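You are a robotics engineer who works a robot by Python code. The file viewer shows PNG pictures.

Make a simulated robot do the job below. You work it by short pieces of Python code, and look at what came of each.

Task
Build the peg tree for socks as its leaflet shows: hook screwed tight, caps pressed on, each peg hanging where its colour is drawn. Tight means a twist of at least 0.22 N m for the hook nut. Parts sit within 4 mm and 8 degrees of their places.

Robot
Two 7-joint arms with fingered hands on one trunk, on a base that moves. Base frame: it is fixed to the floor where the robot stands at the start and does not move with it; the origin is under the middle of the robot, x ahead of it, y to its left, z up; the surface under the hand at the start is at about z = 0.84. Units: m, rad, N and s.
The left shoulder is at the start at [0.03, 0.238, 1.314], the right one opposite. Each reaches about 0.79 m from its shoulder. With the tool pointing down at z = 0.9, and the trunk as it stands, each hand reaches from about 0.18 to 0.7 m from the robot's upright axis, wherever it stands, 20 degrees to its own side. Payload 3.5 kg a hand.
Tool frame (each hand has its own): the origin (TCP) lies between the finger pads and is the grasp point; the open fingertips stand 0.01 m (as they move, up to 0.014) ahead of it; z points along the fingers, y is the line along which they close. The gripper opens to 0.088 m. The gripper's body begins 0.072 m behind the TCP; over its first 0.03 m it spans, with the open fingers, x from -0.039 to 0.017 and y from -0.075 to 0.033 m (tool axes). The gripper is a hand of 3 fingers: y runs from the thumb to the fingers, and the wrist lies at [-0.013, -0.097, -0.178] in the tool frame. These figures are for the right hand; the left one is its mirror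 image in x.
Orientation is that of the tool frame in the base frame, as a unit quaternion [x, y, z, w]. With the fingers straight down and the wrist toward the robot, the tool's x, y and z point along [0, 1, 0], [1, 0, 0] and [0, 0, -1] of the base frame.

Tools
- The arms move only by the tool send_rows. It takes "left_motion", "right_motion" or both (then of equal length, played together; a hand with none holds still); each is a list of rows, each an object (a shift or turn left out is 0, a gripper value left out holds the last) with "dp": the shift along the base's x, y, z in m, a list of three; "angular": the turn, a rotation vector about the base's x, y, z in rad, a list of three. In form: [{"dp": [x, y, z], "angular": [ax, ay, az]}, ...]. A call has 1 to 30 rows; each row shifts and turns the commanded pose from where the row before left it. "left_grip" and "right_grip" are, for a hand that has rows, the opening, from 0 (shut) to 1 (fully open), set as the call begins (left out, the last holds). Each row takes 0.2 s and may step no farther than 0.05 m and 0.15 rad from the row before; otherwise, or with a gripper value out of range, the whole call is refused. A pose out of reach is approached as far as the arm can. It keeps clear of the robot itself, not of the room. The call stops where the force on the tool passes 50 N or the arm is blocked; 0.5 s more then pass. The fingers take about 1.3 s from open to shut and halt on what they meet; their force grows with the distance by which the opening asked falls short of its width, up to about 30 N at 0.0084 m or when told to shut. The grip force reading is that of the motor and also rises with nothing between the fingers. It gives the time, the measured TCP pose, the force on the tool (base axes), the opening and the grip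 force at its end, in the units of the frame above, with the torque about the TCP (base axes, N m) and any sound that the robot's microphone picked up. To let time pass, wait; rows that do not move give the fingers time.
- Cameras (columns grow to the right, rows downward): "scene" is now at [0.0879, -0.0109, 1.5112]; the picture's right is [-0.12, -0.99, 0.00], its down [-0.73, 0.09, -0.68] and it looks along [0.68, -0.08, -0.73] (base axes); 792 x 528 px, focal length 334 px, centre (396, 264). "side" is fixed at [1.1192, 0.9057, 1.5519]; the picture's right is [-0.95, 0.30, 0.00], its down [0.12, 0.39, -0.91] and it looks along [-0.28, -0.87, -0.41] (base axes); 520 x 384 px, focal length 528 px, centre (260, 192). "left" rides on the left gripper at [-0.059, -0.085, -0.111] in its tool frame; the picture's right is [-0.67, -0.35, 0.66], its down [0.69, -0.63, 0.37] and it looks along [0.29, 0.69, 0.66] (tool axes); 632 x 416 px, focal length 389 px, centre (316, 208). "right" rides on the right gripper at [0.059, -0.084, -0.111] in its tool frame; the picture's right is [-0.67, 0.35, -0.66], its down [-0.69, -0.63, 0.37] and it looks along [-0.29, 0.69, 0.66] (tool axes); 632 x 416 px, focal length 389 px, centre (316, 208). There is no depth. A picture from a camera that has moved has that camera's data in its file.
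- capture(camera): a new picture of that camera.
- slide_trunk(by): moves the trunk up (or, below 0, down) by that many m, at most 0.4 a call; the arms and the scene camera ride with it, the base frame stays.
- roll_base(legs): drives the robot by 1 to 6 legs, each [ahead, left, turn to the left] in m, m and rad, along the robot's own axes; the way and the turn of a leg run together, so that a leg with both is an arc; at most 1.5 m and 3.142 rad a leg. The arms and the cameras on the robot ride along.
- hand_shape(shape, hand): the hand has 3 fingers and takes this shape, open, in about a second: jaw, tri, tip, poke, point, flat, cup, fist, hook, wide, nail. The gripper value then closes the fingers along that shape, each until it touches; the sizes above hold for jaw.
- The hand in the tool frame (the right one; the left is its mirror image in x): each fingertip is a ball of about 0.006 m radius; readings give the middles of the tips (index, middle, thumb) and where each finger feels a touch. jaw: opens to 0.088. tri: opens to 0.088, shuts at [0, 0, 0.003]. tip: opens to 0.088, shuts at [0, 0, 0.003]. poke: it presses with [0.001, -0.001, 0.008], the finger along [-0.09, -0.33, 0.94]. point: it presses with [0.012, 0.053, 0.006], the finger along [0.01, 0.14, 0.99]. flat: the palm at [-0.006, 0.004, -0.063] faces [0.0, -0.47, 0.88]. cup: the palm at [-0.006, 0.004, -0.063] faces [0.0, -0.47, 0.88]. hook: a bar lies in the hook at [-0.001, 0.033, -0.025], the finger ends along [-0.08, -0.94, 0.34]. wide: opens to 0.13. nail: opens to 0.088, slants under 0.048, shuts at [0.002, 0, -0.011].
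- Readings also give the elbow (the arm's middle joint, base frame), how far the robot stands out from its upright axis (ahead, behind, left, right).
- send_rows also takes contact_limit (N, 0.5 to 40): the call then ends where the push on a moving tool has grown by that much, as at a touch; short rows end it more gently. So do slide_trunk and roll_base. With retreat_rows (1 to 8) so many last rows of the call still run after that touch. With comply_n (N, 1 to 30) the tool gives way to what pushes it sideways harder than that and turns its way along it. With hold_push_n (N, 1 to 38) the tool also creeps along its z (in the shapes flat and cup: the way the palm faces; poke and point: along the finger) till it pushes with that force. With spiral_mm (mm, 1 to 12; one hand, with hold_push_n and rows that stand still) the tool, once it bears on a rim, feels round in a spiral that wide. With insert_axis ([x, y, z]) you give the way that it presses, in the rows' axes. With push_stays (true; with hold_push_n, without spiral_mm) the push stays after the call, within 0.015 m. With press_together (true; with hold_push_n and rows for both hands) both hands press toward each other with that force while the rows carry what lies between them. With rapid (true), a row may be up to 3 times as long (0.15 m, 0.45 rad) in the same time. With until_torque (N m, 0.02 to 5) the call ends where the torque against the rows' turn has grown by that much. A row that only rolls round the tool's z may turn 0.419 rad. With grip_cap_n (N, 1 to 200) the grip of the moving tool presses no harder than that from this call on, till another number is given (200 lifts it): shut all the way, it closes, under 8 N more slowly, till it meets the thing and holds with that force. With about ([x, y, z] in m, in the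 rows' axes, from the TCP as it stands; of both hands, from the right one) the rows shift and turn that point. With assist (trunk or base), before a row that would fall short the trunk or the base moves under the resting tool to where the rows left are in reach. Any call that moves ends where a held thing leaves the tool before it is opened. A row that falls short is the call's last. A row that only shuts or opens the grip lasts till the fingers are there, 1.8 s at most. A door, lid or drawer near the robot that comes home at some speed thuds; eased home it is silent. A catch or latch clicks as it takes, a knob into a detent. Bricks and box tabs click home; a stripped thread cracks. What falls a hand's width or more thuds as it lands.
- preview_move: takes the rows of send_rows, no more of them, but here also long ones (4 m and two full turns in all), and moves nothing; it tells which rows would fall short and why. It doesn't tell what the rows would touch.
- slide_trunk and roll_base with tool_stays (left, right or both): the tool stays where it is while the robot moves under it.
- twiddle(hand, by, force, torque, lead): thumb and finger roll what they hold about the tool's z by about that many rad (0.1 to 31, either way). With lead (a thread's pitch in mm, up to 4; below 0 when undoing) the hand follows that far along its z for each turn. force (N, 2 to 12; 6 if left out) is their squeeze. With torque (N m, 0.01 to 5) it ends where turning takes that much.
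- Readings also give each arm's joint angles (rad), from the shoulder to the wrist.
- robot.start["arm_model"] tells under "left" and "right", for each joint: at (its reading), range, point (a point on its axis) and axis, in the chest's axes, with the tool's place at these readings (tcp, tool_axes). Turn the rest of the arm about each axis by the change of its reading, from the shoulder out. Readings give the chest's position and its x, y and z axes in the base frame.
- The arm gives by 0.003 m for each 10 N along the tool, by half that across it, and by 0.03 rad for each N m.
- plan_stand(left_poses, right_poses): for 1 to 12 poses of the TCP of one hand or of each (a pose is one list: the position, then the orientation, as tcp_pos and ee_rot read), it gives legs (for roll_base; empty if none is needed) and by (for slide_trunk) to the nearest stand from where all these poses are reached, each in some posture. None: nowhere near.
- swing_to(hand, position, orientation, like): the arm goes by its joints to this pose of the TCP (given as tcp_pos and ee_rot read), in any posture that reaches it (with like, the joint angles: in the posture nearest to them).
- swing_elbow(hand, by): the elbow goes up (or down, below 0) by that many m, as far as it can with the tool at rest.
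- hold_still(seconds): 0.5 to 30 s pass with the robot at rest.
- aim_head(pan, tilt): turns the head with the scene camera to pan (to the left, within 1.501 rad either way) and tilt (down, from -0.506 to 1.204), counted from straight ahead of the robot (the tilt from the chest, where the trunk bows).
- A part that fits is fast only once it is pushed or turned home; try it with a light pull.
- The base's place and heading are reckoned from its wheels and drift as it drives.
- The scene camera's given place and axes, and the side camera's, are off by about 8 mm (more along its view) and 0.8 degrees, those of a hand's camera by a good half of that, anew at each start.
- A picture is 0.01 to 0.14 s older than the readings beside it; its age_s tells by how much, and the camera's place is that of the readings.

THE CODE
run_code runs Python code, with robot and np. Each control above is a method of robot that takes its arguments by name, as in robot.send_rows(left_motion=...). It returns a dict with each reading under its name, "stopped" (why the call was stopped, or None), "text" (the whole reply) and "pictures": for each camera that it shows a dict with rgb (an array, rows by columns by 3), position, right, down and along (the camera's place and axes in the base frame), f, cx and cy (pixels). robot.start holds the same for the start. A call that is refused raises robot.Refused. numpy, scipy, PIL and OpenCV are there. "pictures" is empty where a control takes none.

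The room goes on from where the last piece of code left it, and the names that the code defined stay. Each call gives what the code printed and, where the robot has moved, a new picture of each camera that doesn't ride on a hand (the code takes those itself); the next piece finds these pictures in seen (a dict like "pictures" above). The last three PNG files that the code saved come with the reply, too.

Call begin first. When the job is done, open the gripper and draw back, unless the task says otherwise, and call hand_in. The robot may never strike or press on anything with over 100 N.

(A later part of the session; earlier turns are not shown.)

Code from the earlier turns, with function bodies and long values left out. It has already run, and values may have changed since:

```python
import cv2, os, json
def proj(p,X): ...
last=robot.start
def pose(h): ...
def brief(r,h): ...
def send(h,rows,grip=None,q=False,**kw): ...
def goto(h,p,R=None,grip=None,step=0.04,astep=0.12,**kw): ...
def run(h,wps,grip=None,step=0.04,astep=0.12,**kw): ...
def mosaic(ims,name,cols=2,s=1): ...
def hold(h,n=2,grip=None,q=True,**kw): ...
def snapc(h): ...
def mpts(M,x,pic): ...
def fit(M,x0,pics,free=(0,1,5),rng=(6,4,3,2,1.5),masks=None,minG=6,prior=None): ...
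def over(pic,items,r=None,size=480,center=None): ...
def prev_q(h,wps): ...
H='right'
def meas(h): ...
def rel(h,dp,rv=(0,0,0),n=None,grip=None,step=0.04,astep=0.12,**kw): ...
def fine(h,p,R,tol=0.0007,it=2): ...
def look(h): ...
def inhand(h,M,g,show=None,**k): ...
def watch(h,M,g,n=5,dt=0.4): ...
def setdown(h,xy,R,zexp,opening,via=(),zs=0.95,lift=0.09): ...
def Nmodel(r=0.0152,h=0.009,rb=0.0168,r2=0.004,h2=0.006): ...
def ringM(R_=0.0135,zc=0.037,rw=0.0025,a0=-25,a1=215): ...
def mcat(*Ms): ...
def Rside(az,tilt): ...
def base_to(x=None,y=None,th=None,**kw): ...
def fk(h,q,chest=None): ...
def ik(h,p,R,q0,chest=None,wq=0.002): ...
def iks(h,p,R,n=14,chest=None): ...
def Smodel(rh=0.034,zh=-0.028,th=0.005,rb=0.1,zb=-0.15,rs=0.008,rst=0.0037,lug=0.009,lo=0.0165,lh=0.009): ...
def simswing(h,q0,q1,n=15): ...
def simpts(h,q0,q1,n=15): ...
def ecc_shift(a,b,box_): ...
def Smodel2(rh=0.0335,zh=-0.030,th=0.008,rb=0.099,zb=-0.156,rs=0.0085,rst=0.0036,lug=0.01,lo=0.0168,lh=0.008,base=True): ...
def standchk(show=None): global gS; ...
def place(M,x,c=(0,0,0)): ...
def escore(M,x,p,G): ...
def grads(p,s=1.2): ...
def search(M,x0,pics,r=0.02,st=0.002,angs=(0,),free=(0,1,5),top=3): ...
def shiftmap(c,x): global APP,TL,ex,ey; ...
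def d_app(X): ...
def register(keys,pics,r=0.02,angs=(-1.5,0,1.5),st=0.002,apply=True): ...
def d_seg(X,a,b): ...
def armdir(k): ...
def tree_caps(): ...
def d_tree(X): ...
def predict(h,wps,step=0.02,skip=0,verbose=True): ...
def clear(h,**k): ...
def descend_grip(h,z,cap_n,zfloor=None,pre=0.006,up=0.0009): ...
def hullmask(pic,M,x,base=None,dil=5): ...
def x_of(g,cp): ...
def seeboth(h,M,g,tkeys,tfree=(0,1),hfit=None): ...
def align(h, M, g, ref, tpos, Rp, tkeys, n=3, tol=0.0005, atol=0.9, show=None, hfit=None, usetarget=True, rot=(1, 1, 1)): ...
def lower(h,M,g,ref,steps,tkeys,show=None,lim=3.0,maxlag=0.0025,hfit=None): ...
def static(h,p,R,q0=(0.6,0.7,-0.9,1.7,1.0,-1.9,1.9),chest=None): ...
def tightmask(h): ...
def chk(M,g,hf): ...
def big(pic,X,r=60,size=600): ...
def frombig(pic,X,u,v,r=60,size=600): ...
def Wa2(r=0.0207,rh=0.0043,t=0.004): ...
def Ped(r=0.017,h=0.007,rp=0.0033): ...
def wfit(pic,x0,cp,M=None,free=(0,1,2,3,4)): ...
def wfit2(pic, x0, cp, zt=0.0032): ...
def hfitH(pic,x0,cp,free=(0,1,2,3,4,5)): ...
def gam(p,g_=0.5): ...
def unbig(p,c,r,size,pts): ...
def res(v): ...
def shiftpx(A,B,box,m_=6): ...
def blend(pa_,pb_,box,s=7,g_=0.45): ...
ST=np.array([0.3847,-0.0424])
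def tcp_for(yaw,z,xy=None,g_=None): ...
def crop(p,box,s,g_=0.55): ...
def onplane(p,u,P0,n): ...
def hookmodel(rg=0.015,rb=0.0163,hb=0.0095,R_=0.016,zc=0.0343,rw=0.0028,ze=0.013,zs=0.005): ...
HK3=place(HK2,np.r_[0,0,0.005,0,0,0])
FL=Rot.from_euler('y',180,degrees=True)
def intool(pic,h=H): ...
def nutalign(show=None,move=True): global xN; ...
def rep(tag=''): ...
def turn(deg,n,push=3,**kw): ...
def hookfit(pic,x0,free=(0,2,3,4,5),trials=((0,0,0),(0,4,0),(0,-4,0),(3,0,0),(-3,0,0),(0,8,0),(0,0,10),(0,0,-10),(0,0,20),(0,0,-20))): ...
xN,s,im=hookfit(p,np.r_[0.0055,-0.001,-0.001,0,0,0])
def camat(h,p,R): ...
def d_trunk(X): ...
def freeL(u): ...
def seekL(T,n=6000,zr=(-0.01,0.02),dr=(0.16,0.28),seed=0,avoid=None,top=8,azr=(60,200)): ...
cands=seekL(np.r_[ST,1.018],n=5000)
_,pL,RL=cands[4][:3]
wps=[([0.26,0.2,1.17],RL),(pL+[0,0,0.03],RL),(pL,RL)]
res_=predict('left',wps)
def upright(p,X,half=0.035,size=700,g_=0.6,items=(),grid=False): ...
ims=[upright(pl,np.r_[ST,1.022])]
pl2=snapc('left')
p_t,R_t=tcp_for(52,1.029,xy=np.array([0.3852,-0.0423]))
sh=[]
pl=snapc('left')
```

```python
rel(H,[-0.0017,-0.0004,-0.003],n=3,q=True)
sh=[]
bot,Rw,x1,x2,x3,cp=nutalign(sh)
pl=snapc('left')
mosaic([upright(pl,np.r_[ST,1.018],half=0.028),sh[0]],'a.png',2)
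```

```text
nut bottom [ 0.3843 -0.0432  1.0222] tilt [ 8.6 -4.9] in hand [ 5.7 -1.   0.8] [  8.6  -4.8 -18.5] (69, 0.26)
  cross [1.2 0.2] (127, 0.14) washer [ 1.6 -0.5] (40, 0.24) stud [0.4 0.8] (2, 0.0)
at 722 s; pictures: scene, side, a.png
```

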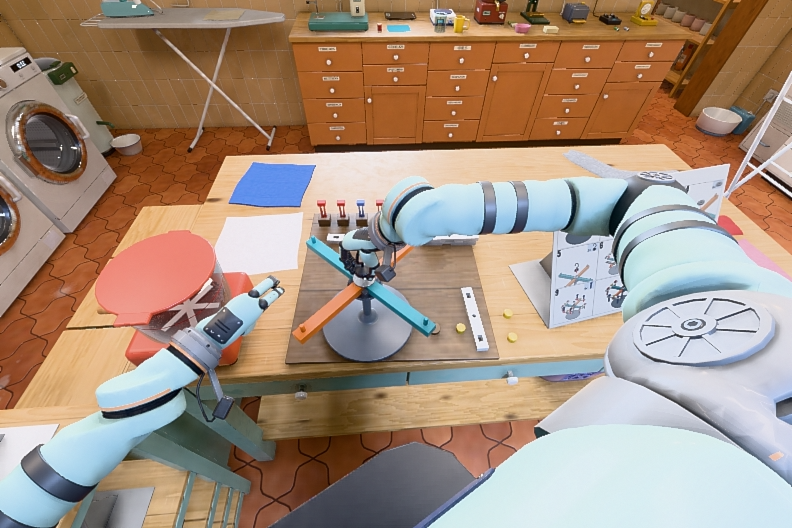

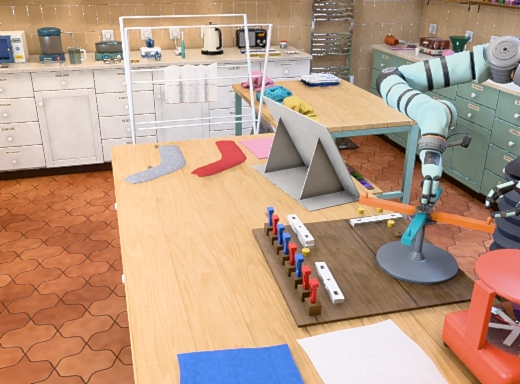

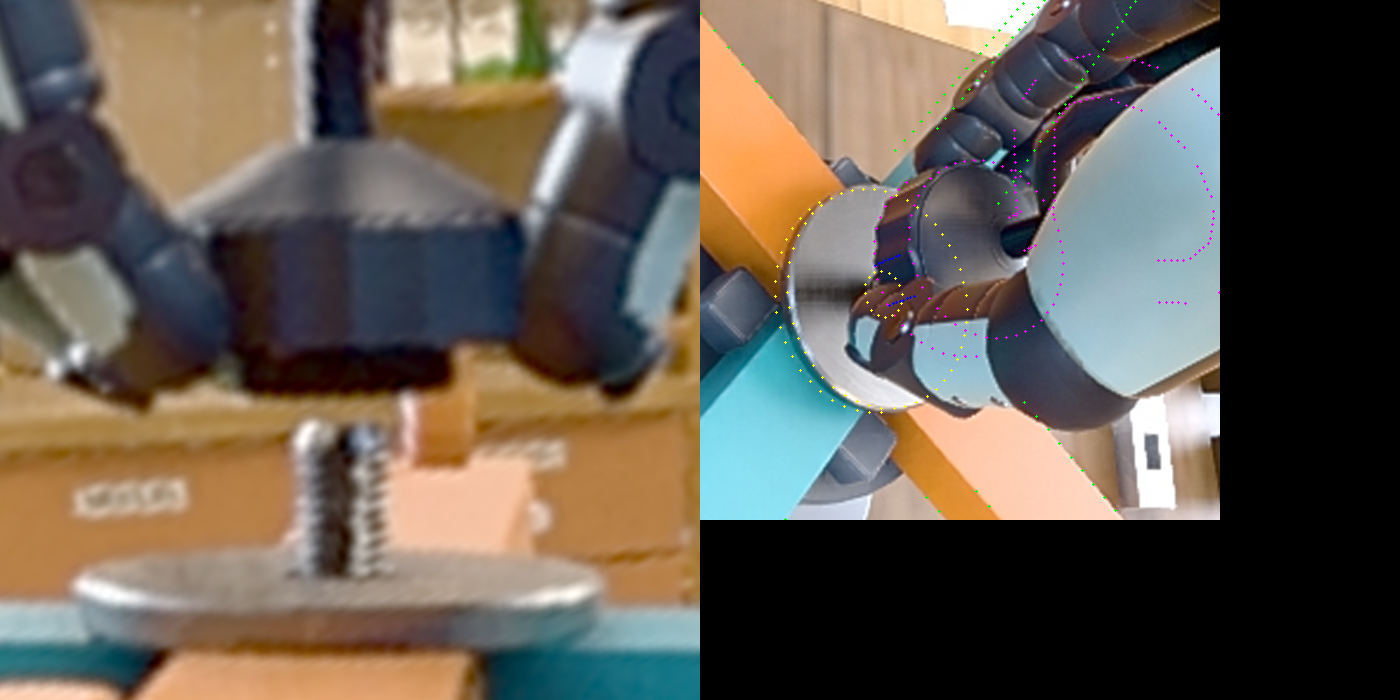

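```python
def sideL(half=0.028,size=560,z=1.016): return upright(snapc('left'),np.r_[ST,z],half=half,size=size)
ims=[]
rel(H,[0.0002,0.0002,0],q=True)
for k in range(3):
    r=rel(H,[0,0,-0.003],step=0.001,q=True,contact_limit=2.0);hold(H,2);rep(str(bool(r['stopped'])));ims.append(sideL())
    if r['stopped']: break
mosaic(ims,'a.png',3)
```

```text
False [ 0.3795 -0.0374  1.0232] F [-0.21, 0.18, -0.24] T [-0.02, 0.01, -0.01] w 0.0232  
True [ 0.3797 -0.0371  1.0227] F [-0.15, 0.03, 0.89] T [-0.01, -0.02, -0.01] w 0.022
at 725 s; pictures: scene, side, a.png
```

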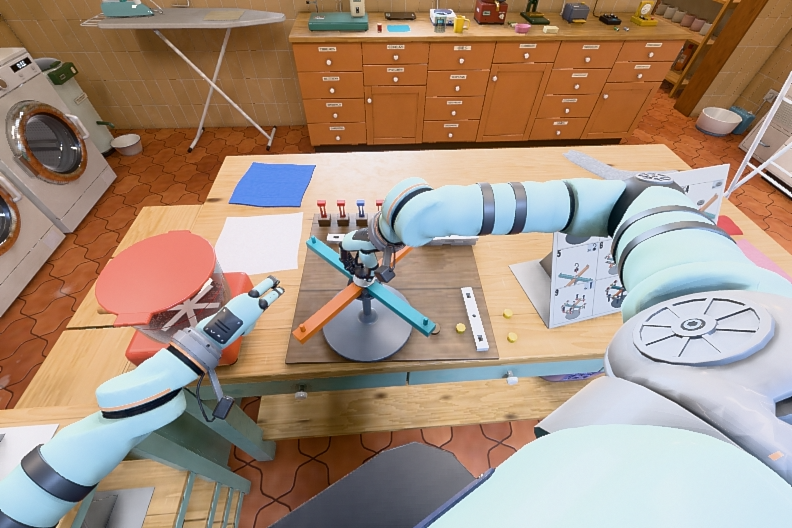

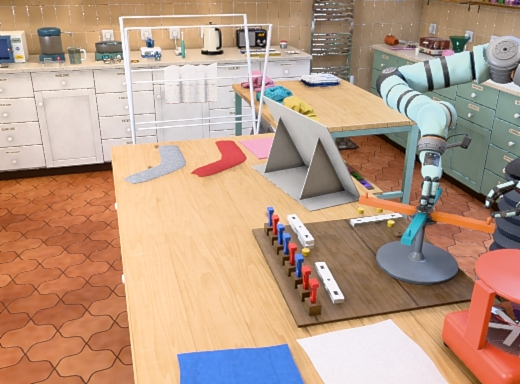

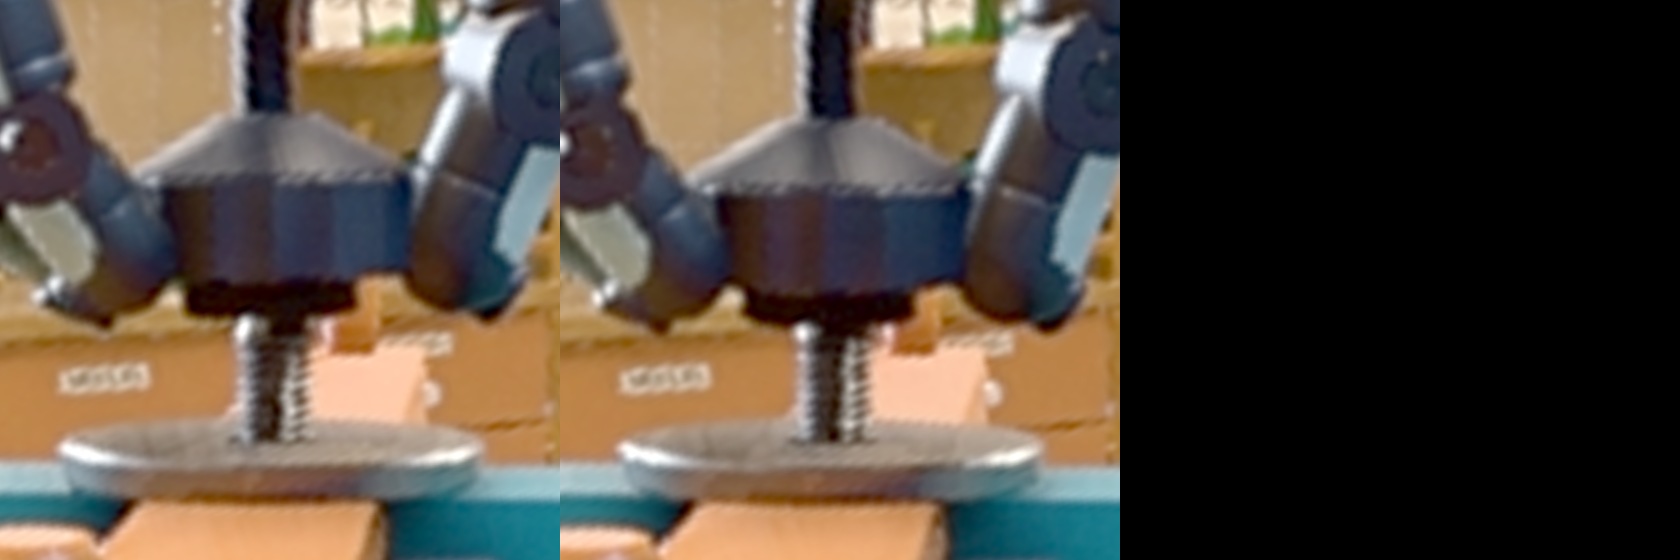

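```python
ims=[]
rel(H,[-0.0002,-0.0003,0],q=True)
hold(H,5,hold_push_n=4);rep('push');ims.append(sideL(size=420))
vd=np.array([np.cos(np.radians(-41)),np.sin(np.radians(-41)),0]);vr=np.array([vd[1],-vd[0],0])
for d in (vd*0.002,-vd*0.002,-vd*0.002,vd*0.002,vr*0.002,-vr*0.002,-vr*0.002,vr*0.002):
    rel(H,d,n=2,q=True);hold(H,2);F=np.array(last['right_mean force']);print((d*1000).round(1),np.array(last['right_tcp_pos']),'F along %.2f right %.2f up %.2f'%(F@vd,F@vr,F[2]),last.get('sound',''));ims.append(sideL(size=420))
mosaic(ims,'a.png',3)
```

```text
push [ 0.3797 -0.0383  1.0209] F [-0.2, -0.83, 2.53] T [-0.03, -0.01, -0.01] w 0.0237  
[ 1.5 -1.3  0. ] [ 0.3815 -0.0393  1.0198] F along -0.44 right 0.57 up -0.09 
[-1.5  1.3 -0. ] [ 0.3807 -0.0382  1.0192] F along 0.25 right 0.38 up -0.32 
[-1.5  1.3 -0. ] [ 0.3796 -0.038   1.02  ] F along 3.99 right 0.46 up -0.11 
[ 1.5 -1.3  0. ] [ 0.3806 -0.0374  1.0184] F along 0.95 right 0.62 up 0.60 
[-1.3 -1.5  0. ] [ 0.3793 -0.039   1.019 ] F along 0.04 right -1.63 up 0.02 
[ 1.3  1.5 -0. ] [ 0.3802 -0.039   1.0204] F along 0.41 right 0.79 up -0.19 
[ 1.3  1.5 -0. ] [ 0.3817 -0.0379  1.019 ] F along 0.57 right 4.33 up -0.20 
[-1.3 -1.5  0. ] [ 0.3799 -0.0376  1.0185] F along 0.66 right 0.45 up -0.21
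at 736 s; pictures: scene, side, a.png
```

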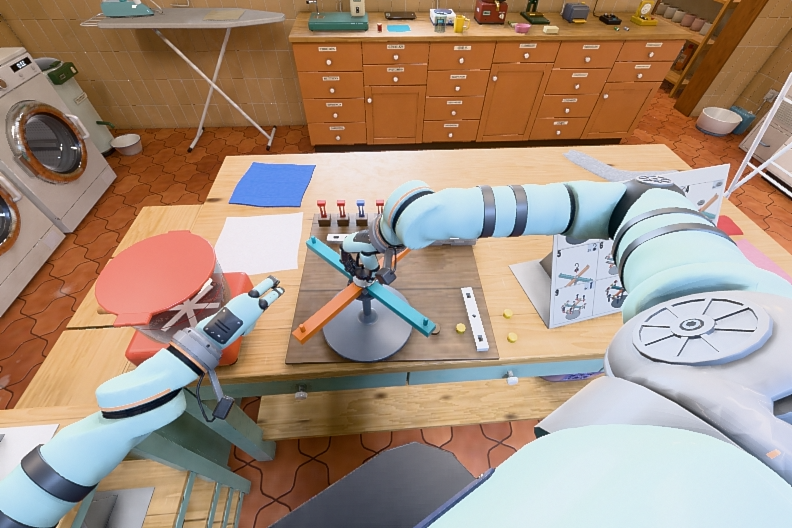

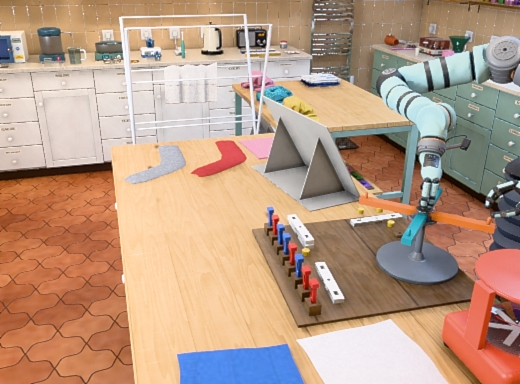

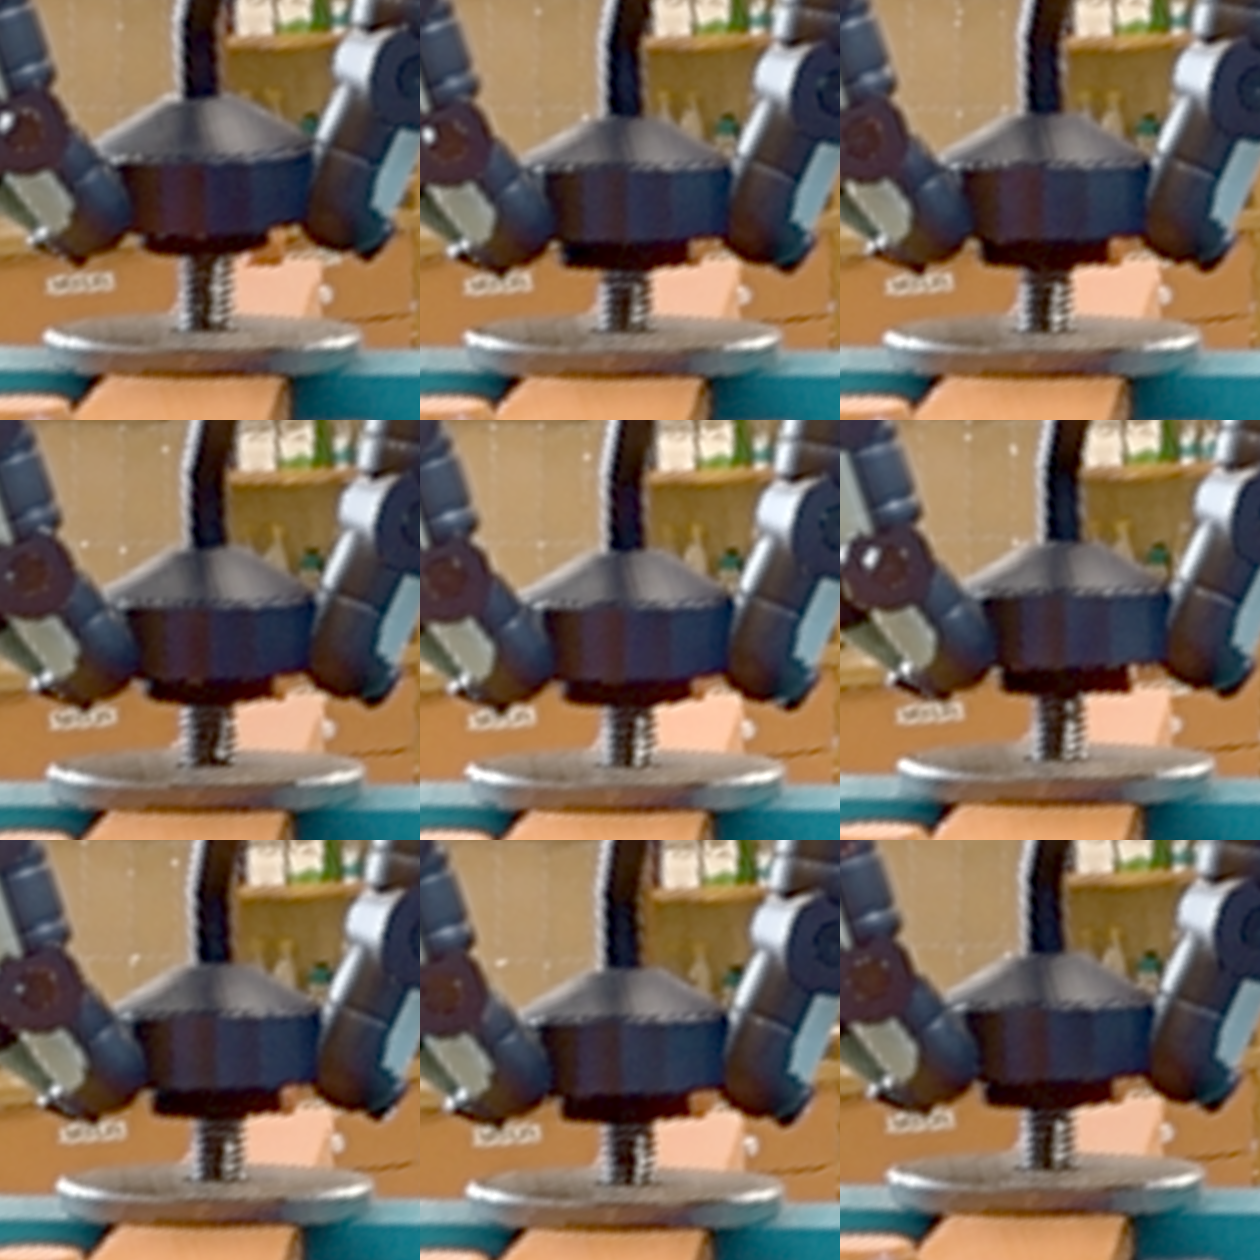

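```python
ims=[]
rel(H,vd*0.0008+vr*0.0005,q=True)
r=rel(H,[0,0,-0.006],step=0.001,q=True,contact_limit=2.5);hold(H,2);rep('down');ims.append(sideL(size=420))
xN=np.r_[0.006,-0.0005,-0.001,0,0,0]
def axis_from_tcp(): return np.r_[AX-pose(H)[0][:2],0]
p_m,R_m=meas(H);AX=(p_m+(R_m*FL).apply(xN[:3]))[:2];print('axis',AX)
for k in range(2):
    r=turn(31,5,push=2.5);hold(H,2);rep('turn');ims.append(sideL(size=420))
pr=look(H)
mosaic(ims+[crop(pr,(220,165,400,345),420/180,0.6)],'a.png',4)
```

```text
down [ 0.3801 -0.0397  1.0159] F [0.2, -0.54, 1.1] T [-0.03, 0.0, -0.01] w 0.0229  
axis [ 0.3839 -0.0438]
turn [ 0.3828 -0.038   1.0162] F [0.39, -0.44, 1.0] T [0.01, -0.04, 0.06] w 0.0229  
turn [ 0.3864 -0.0371  1.0149] F [1.25, -2.49, 1.8] T [-0.02, -0.03, 0.0] w 0.0232
at 743 s; pictures: scene, side, a.png
```

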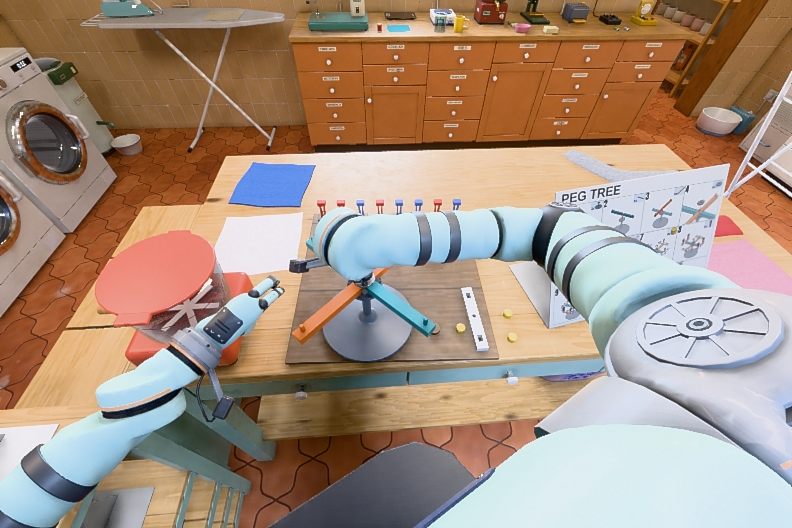

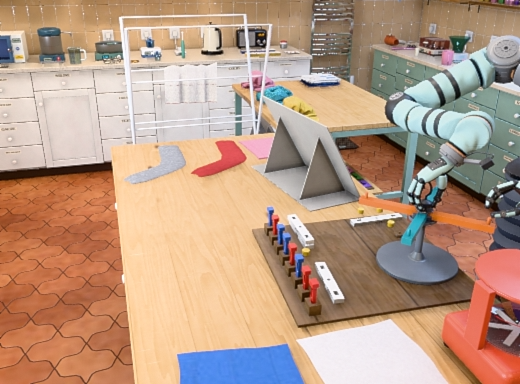

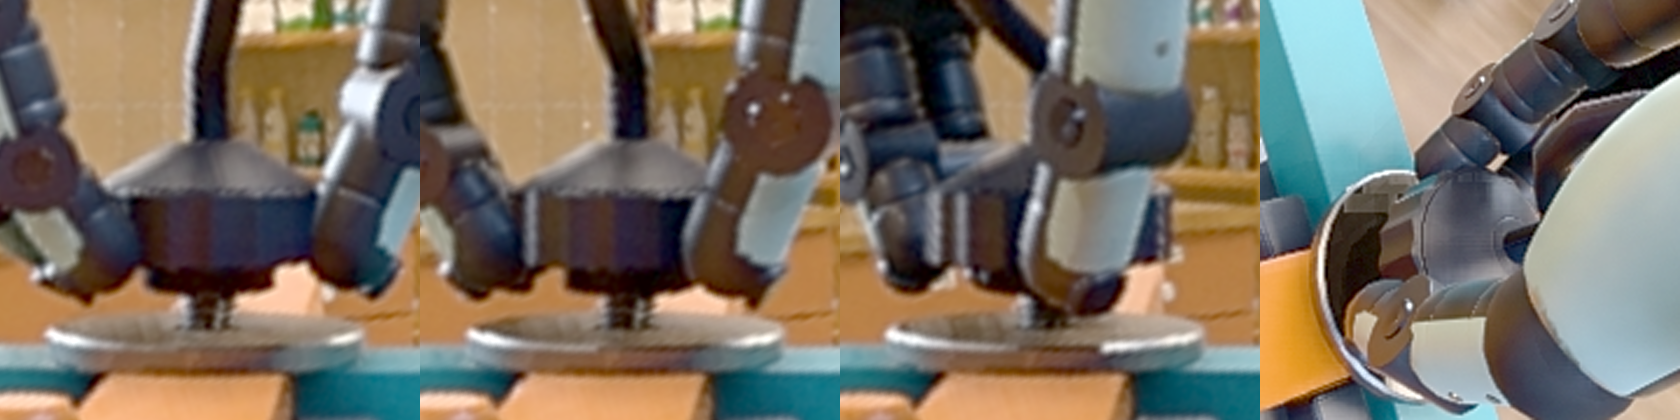

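```python
yaw_now=lambda: np.degrees(np.arctan2(*pose(H)[1].apply([0,1,0])[[1,0]]))
print(yaw_now())
hold(H,4,0.66);pr=look(H);s1=sideL(size=500,half=0.04,z=1.025)
rel(H,[0,0,0.04],step=0.01,q=True)
ST=np.array([0.3846,-0.0426]);gN=np.array([-0.002,-0.0007,0])
z=pose(H)[0][2]
hk=np.r_[ST,1.0135,0,0,np.radians(-10-90)]
pics=[look(H)]
for y in (50,110,168):
    goto(H,*tcp_for(y,z),q=True,astep=0.14);pics.append(look(H))
for p in pics:
    x,q=search(HK3,hk,[gam(p,0.6)],r=0.002,st=0.001,angs=range(-30,31,6));print(x[:3],np.degrees(x[5]).round(1),q)
x,q=fit(HK3,x,[gam(p,0.6) for p in pics],free=(0,1,2,3,4,5));print(x[:3],np.degrees(x[3:]).round(1),q)
mosaic([s1]+[over(gam(p,0.6),[(HK3,x)],size=500) for p in pics]+[sideL(size=500,half=0.04,z=1.025)],'a.png',3)
```

```text
-9.978293514752512
[ 0.3871 -0.0452  1.0135] -94.8 (103, 0.42)
[ 0.3866 -0.0439  1.0135] -90.4 (114, 0.29)
[ 0.3846 -0.0424  1.0135] -91.8 (139, 0.27)
[ 0.384  -0.0437  1.0135] -92.4 (134, 0.43)
[ 0.3846 -0.0443  1.015 ] [ -0.1  -0.1 -93. ] (437, 0.38)
at 754 s; pictures: scene, side, a.png
```

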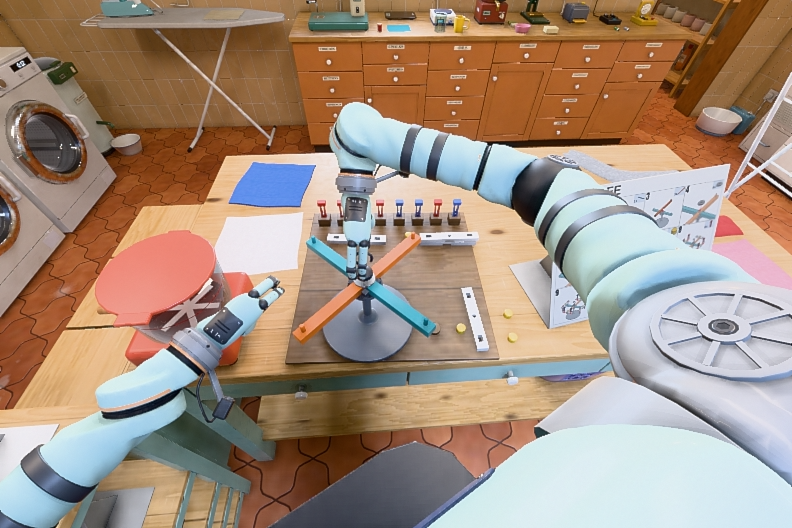

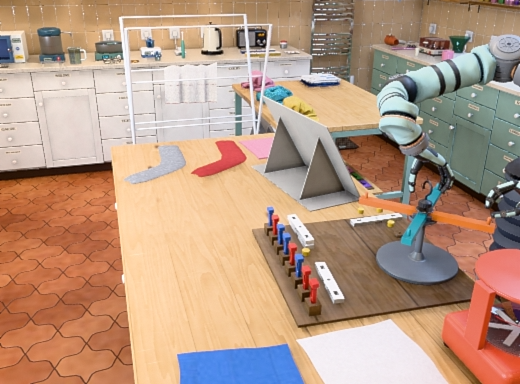

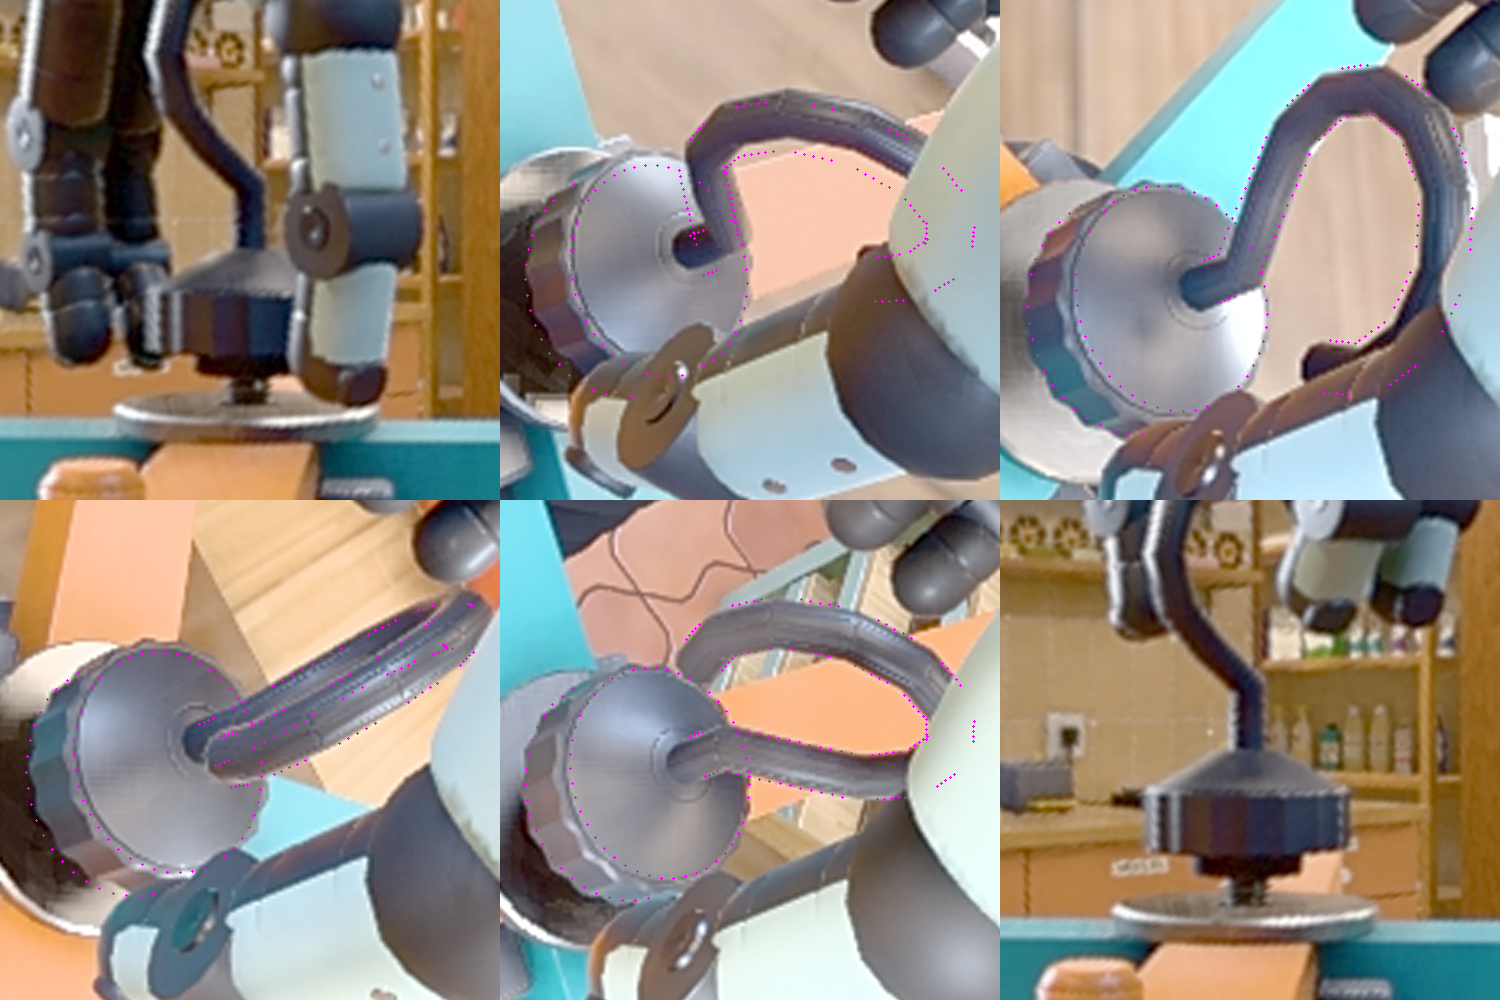

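```python
ST=np.array([0.3846,-0.0438])
def regrip(yaw,zg,cap_n=14,opening=0.66):
    z=pose(H)[0][2]
    goto(H,*tcp_for(yaw,z),q=True,astep=0.14);fine(H,*tcp_for(yaw,z))
    r=rel(H,[0,0,zg-meas(H)[0][2]],step=0.005,q=True,contact_limit=3)
    if r['stopped']: rep('early');raise RuntimeError('touch')
    fine(H,*tcp_for(yaw,zg))
    for k in range(4):
        r=hold(H,1,0.0,grip_cap_n=cap_n)
        if r[H+'_gripper_force']>0.7*cap_n: break
    hold(H,2);rep('grip');print(last['right_touch'],last['right_gripper_force'])
def screw(deg,seg=30,push=2,tq=0.12,n=4,ims=None):
    done=0
    while done<deg-1:
        d=min(seg,deg-done);y0=yaw_now()
        ab=pose(H)[1].apply(gN)
        r=send(H,[{'dp':[0,0,0],'angular':[0,0,-np.radians(d)/n]}]*n,q=True,about=ab.tolist(),hold_push_n=push,until_torque=tq)
        st=r['stopped'];snd=r.get('sound');T1=r['right_ft_torque'];hold(H,2);F=np.array(last['right_mean force'])
        print('yaw %.0f'%yaw_now(),np.array(last['right_tcp_pos']),'F',F,'T',T1,last['right_ft_torque'],'w',last['right_grip_width'],snd or '',st or '')
        done+=d
        if st: return True
        if np.linalg.norm(F[:2])>1.5: rel(H,np.r_[np.clip(F[:2]*0.0003,-0.0015,0.0015),0],q=True)
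    return False
regrip(170,1.0175)
ims=[sideL(size=420)]
t=screw(180)
ims.append(sideL(size=420));pr=look(H)
mosaic(ims+[crop(pr,(220,165,400,345),420/180,0.6)],'a.png',3);print(last['right_touch'])
```

```text
grip [ 0.3831 -0.0458  1.017 ] F [0.36, -0.3, -0.21] T [0.0, 0.03, 0.0] w 0.023  
[[0.0048, 0.0117, 0.0037], [-0.0081, 0.0111, 0.0023], [0.0004, -0.0159, 0.0016]] 13.5
yaw 140 [ 0.3821 -0.0454  1.0167] F [-0.89 -0.22  1.18] T [-0.03, 0.03, 0.04] [0.02, 0.01, 0.02] w 0.0223  
yaw 110 [ 0.3808 -0.0424  1.0166] F [-0.55  0.49  1.14] T [-0.01, -0.02, 0.05] [0.03, -0.03, 0.01] w 0.0219  
yaw 80 [ 0.3824 -0.0428  1.0165] F [0.04 2.59 1.57] T [0.0, -0.01, 0.0] [0.03, -0.01, -0.01] w 0.021  
yaw 50 [ 0.3829 -0.0408  1.0166] F [0.57 2.08 2.03] T [0.01, 0.01, 0.06] [0.04, -0.04, 0.02] w 0.0215  
yaw 20 [ 0.3855 -0.0411  1.0164] F [3.01 1.04 1.38] T [-0.04, -0.03, 0.04] [-0.01, -0.02, 0.06] w 0.0215  
yaw -10 [ 0.3861 -0.04    1.0162] F [ 2.61 -0.79  1.01] T [-0.05, -0.03, 0.04] [-0.02, -0.04, 0.0] w 0.0221  
[[0.0037, 0.0116, 0.0027], [-0.009, 0.0134, 0.0032], [0.0004, -0.0158, 0.0023]]
at 773 s; pictures: scene, side, a.png
```

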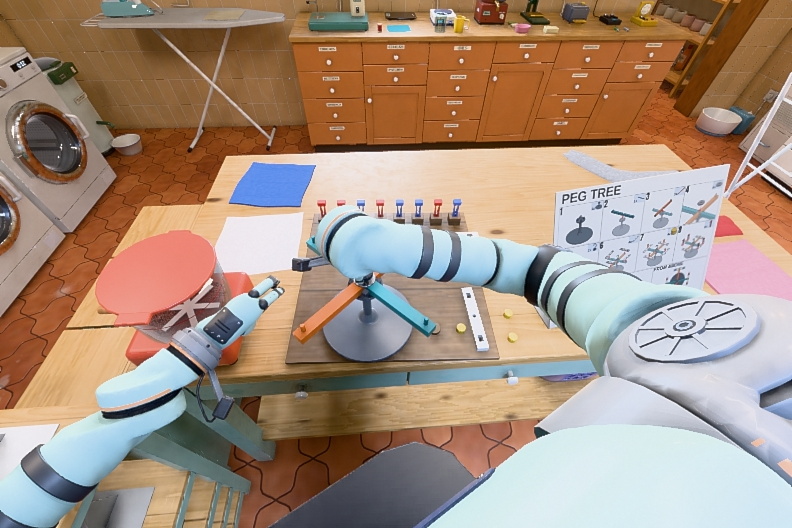

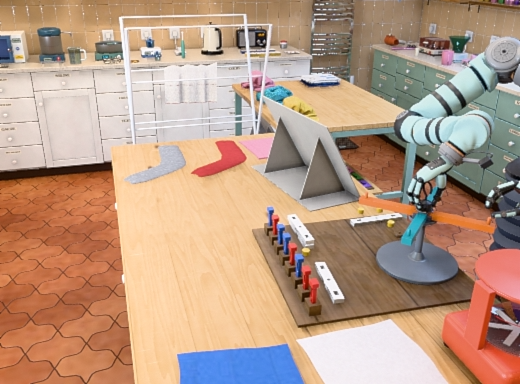

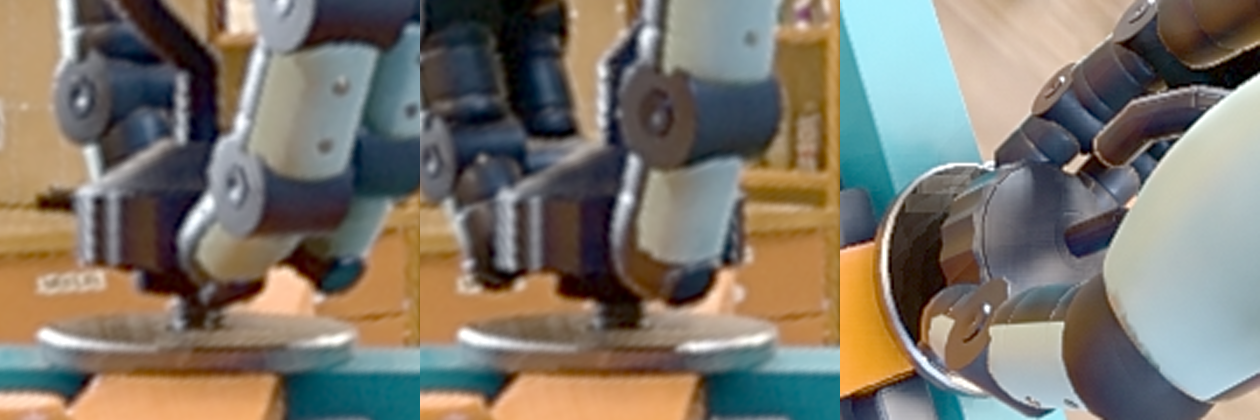

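```python
gN=np.array([-0.002,0.0002,0])
hk=np.r_[ST,1.0143,0,0,np.radians(87)]
def release_and_look(turned):
    global hk
    hold(H,4,0.66);rel(H,[0,0,0.04],step=0.012,q=True)
    z=pose(H)[0][2];goto(H,*tcp_for(80,z),q=True,astep=0.14);p1=look(H);goto(H,*tcp_for(165,z),q=True,astep=0.14);p2=look(H)
    x0=hk.copy();x0[5]=hk[5]-np.radians(turned)
    x,q=search(HK3,x0,[gam(p1,0.6),gam(p2,0.6)],r=0.001,st=0.001,angs=range(-20,61,8))
    x,q=fit(HK3,x,[gam(p1,0.6),gam(p2,0.6)],free=(0,1,2,5));print('hook',x[:3],np.degrees(x[5]).round(1),q,clear(H));hk=x
    return [over(gam(p2,0.6),[(HK3,x)],size=400),sideL(size=400,half=0.025)]
ims=release_and_look(0)
mosaic(ims,'a.png',2)
```

```text
hook [ 0.3846 -0.0433  1.0146] 89.8 (238, 0.4) tree 0.049 leaf 0.175 app 0.227 elbow [0.3222, -0.3018, 1.2096]
at 783 s; pictures: scene, side, a.png
```

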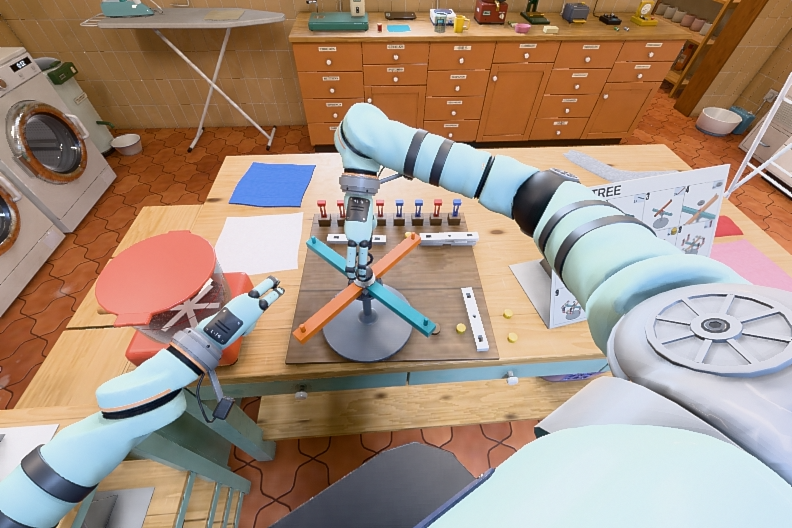

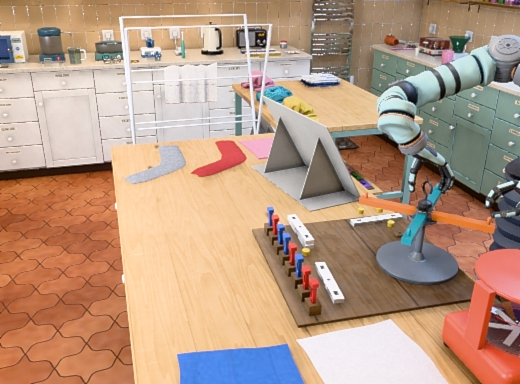

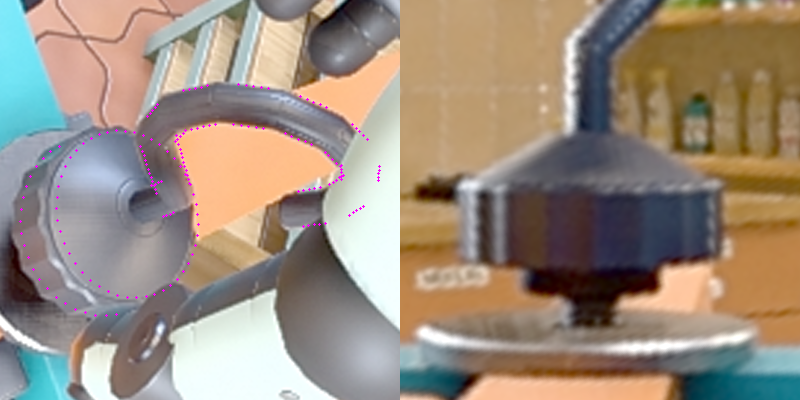

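```python
ims=[];zg=1.0168
for k in range(3):
    regrip(172,zg)
    t=screw(182,seg=46,n=6)
    if t: break
    zg-=0.0007
    ims+=release_and_look(180)[1:]
ims.append(sideL(size=400,half=0.025))
mosaic(ims,'a.png',4)
```

```text
grip [ 0.3827 -0.047   1.0158] F [-0.78, -1.36, -0.03] T [-0.02, 0.02, 0.04] w 0.0215  
[[0.0029, 0.0133, 0.0028], [-0.0087, 0.0126, 0.0027], [-0.0005, -0.0149, 0.0022]] 14.1
yaw 126 [ 0.3822 -0.0447  1.0162] F [-4.22 -0.08  0.74] T [0.01, 0.04, 0.04] [0.01, 0.01, 0.05] w 0.0211  
yaw 80 [ 0.3811 -0.0434  1.0153] F [-1.49  2.89  0.1 ] T [0.04, 0.02, 0.02] [0.01, 0.01, 0.03] w 0.0218  
yaw 34 [ 0.3825 -0.0407  1.016 ] F [4.09 2.43 0.97] T [0.0, -0.04, 0.06] [0.02, -0.04, 0.07] w 0.0217  
yaw -10 [ 0.3852 -0.0404  1.0169] F [5.03 1.68 1.59] T [0.01, -0.03, 0.04] [0.01, -0.07, 0.06] w 0.0217  
hook [ 0.3846 -0.0443  1.0137] -89.3 (263, 0.3) tree 0.051 leaf 0.179 app 0.228 elbow [0.3138, -0.2864, 1.1871]
grip [ 0.3836 -0.0462  1.0158] F [-1.23, -0.77, -0.02] T [0.01, 0.03, 0.02] w 0.0226  
[[0.0039, 0.0126, 0.0035], [-0.0077, 0.0133, 0.003], [0.0005, -0.015, 0.0017]] 13.9
yaw 126 [ 0.3822 -0.0445  1.0154] F [-3.43  1.18  1.13] T [0.0, 0.04, 0.07] [0.02, 0.0, 0.04] w 0.0217  
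yaw 80 [ 0.3816 -0.0423  1.0161] F [0.51 2.02 1.87] T [0.07, -0.04, 0.05] [0.02, 0.0, 0.03] w 0.0218  
yaw 34 [ 0.3822 -0.0403  1.0142] F [2.98 1.1  1.24] T [-0.03, -0.02, 0.01] [0.03, 0.0, 0.01] w 0.0222  
yaw -10 [ 0.3841 -0.04    1.014 ] F [4.93 2.2  1.44] T [-0.01, -0.05, 0.02] [-0.01, -0.05, 0.04] w 0.0228  
hook [ 0.3834 -0.0437  1.011 ] -269.2 (251, 0.33) tree 0.048 leaf 0.179 app 0.226 elbow [0.3135, -0.289, 1.1893]
grip [ 0.3845 -0.0462  1.0159] F [-1.44, -0.33, -0.14] T [-0.03, 0.0, -0.01] w 0.0236  
[[0.0037, 0.0138, 0.003], [-0.0087, 0.0128, 0.0034], [-0.0005, -0.015, 0.0016]] 12.3
yaw 126 [ 0.3838 -0.045   1.0143] F [-1.87  0.05  2.93] T [0.02, 0.03, 0.05] [0.05, -0.01, 0.01] w 0.022  
yaw 80 [ 0.3821 -0.0434  1.015 ] F [1.73 1.48 1.86] T [0.1, -0.01, 0.02] [0.06, -0.02, 0.05] w 0.0222  
yaw 34 [ 0.3829 -0.0409  1.014 ] F [ 2.81 -0.12  1.58] T [-0.02, -0.03, 0.01] [0.03, -0.03, 0.01] w 0.0225  
yaw -10 [ 0.3861 -0.0405  1.0143] F [ 1.11 -0.62  1.86] T [-0.01, -0.02, 0.06] [-0.01, 0.01, 0.05] w 0.0224  
hook [ 0.3846 -0.0439  1.0128] -450.0 (247, 0.29) tree 0.047 leaf 0.176 app 0.225 elbow [0.3136, -0.2876, 1.1814]
at 862 s; pictures: scene, side, a.png
```

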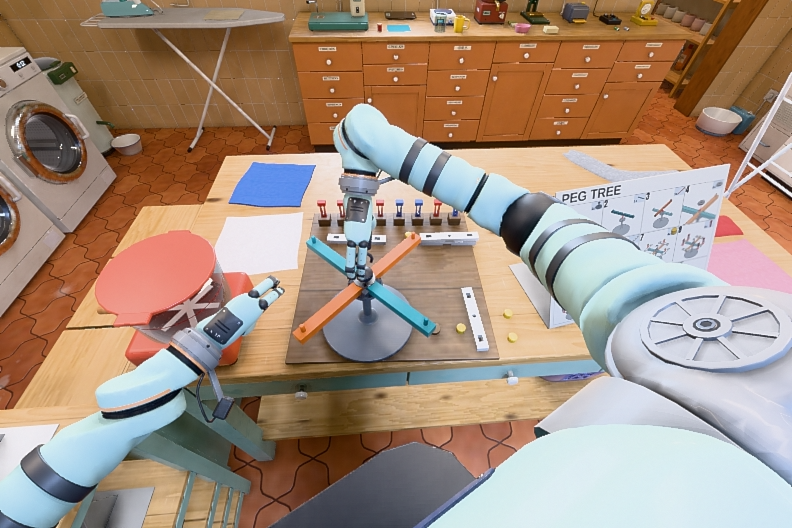

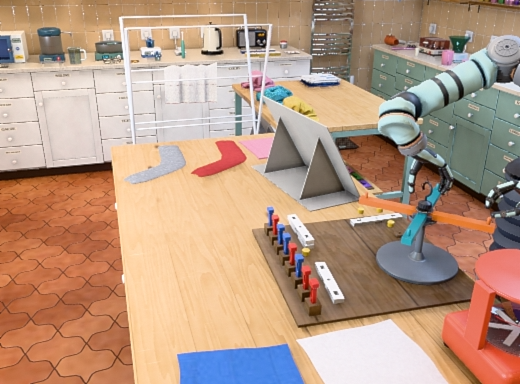

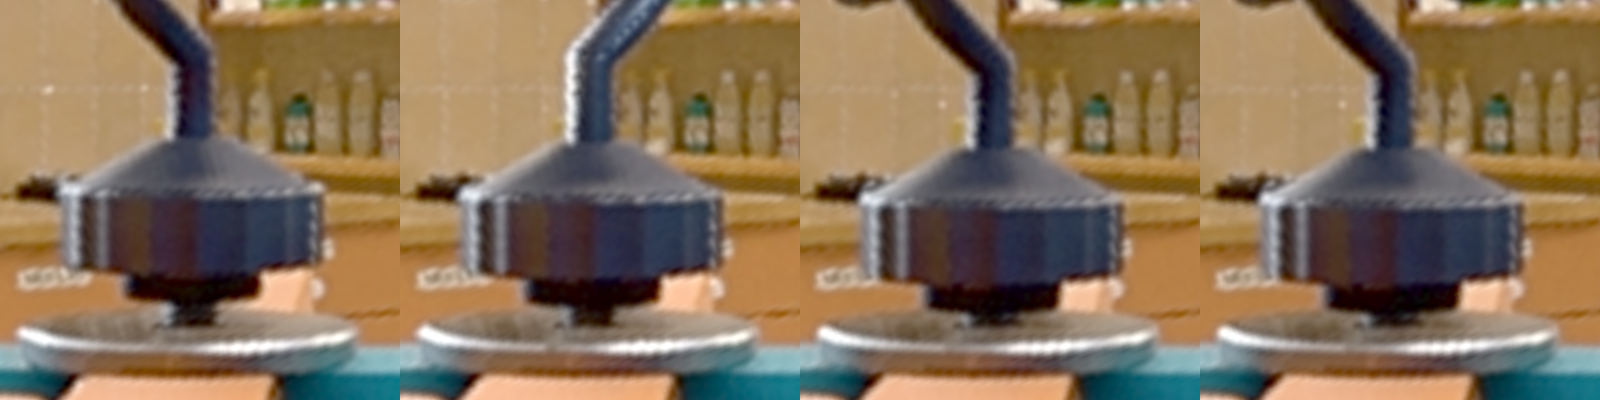

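```python
ims=[];zg=1.0152;gN=np.array([-0.0026,0.0006,0]);ST=np.array([0.3845,-0.0434])
for k in range(4):
    regrip(172,zg)
    t=screw(182,seg=46,n=8)
    if t: break
    zg-=0.0005
    ims+=release_and_look(180)[1:]
ims.append(sideL(size=400,half=0.025))
mosaic(ims,'a.png',4)
```

```text
grip [ 0.3837 -0.046   1.0161] F [-1.45, -1.95, -0.08] T [-0.03, 0.01, 0.03] w 0.0218  
[[0.0023, 0.0146, 0.0031], [-0.0092, 0.0125, 0.0031], [-0.0006, -0.0153, 0.0024]] 13.6
yaw 126 [ 0.3814 -0.0452  1.0149] F [-1.21 -0.86  2.05] T [0.02, -0.03, 0.03] [0.05, 0.0, 0.02] w 0.0214  
yaw 80 [ 0.3815 -0.0423  1.0153] F [0.69 0.28 2.05] T [0.01, -0.02, 0.02] [0.0, 0.01, 0.04] w 0.0218  
yaw 34 [ 0.3835 -0.041   1.0144] F [ 2.89 -0.04  2.74] T [-0.01, -0.03, 0.05] [0.01, 0.01, 0.05] w 0.0217  
yaw -10 [ 0.3853 -0.0401  1.0132] F [ 1.75 -0.2   2.16] T [0.01, -0.03, 0.07] [-0.03, -0.05, -0.01] w 0.0219  
hook [ 0.3845 -0.0447  1.0129] -629.2 (257, 0.3) tree 0.049 leaf 0.181 app 0.229 elbow [0.3099, -0.2876, 1.1869]
grip [ 0.3841 -0.046   1.0153] F [0.35, -0.54, -0.02] T [0.0, 0.0, 0.03] w 0.0237  
[[0.0036, 0.0142, 0.0033], [-0.0081, 0.0151, 0.0022], [-0.0006, -0.0136, 0.002]] 14.0
yaw 126 [ 0.3827 -0.046   1.0152] F [-1.48 -1.26  1.47] T [0.01, -0.03, 0.02] [0.02, -0.01, 0.03] w 0.0232  
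yaw 80 [ 0.3821 -0.0443  1.0149] F [-0.93 -0.34  1.89] T [-0.01, -0.02, 0.05] [-0.01, 0.0, 0.03] w 0.0228  
yaw 34 [ 0.3812 -0.04    1.0143] F [-0.25  0.36  1.3 ] T [0.01, -0.03, 0.06] [0.03, -0.02, 0.03] w 0.0229  
yaw -10 [ 0.3845 -0.0412  1.0129] F [1.5  0.97 1.87] T [-0.01, -0.01, 0.06] [0.01, -0.03, 0.02] w 0.0232  
hook [ 0.3848 -0.0459  1.0121] -811.0 (284, 0.36) tree 0.048 leaf 0.175 app 0.226 elbow [0.3132, -0.2937, 1.1858]
grip [ 0.3837 -0.0475  1.0134] F [-1.91, -0.73, 0.27] T [-0.01, 0.02, -0.02] w 0.0212  
[[0.0042, 0.0131, 0.0026], [-0.0078, 0.0127, 0.0043], [0.0004, -0.0152, 0.0022]] 14.5
yaw 126 [ 0.3819 -0.0455  1.012 ] F [-1.55  1.31  0.97] T [0.01, 0.03, 0.05] [0.04, 0.03, 0.03] w 0.022  
yaw 80 [ 0.3814 -0.0428  1.0119] F [0.56 2.81 1.26] T [0.02, 0.02, 0.05] [0.06, -0.03, 0.07] w 0.022  
yaw 34 [ 0.383  -0.0416  1.0131] F [2.21 1.56 1.5 ] T [0.06, 0.0, 0.05] [0.05, -0.02, 0.04] w 0.0222  
yaw -10 [ 0.3844 -0.0398  1.0112] F [4.6  0.09 3.49] T [-0.03, -0.05, 0.08] [0.0, 0.0, 0.05] w 0.0206  
hook [ 0.3838 -0.0447  1.011 ] -990.5 (266, 0.36) tree 0.049 leaf 0.179 app 0.226 elbow [0.312, -0.2909, 1.1902]
grip [ 0.3848 -0.0463  1.0132] F [-1.21, -0.65, -0.19] T [-0.02, -0.01, 0.01] w 0.0226  
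[[0.0035, 0.0141, 0.0032], [-0.0079, 0.0138, 0.0032], [-0.0003, -0.0151, 0.0021]] 14.5
yaw 126 [ 0.3821 -0.0463  1.0131] F [-1.22 -0.63  2.72] T [0.02, 0.02, 0.02] [0.03, 0.0, 0.07] w 0.0227  
yaw 80 [ 0.3803 -0.0437  1.0127] F [-1.72  0.15  1.02] T [0.0, 0.0, 0.04] [0.03, 0.01, 0.04] w 0.0223  
yaw 34 [ 0.3818 -0.0414  1.0134] F [1.14 1.98 1.65] T [0.03, 0.0, 0.19] [0.07, -0.04, 0.14] w 0.0222  
yaw 2 [ 0.3842 -0.0393  1.0132] F [0.96 0.65 0.94] T [-0.01, -0.01, 0.23] [0.06, 0.01, 0.2] w 0.0213  stopped in row 7 (right hand): the torque grew by the amount asked; the commanded pose is now the measured one
at 963 s; pictures: scene, side, a.png
```

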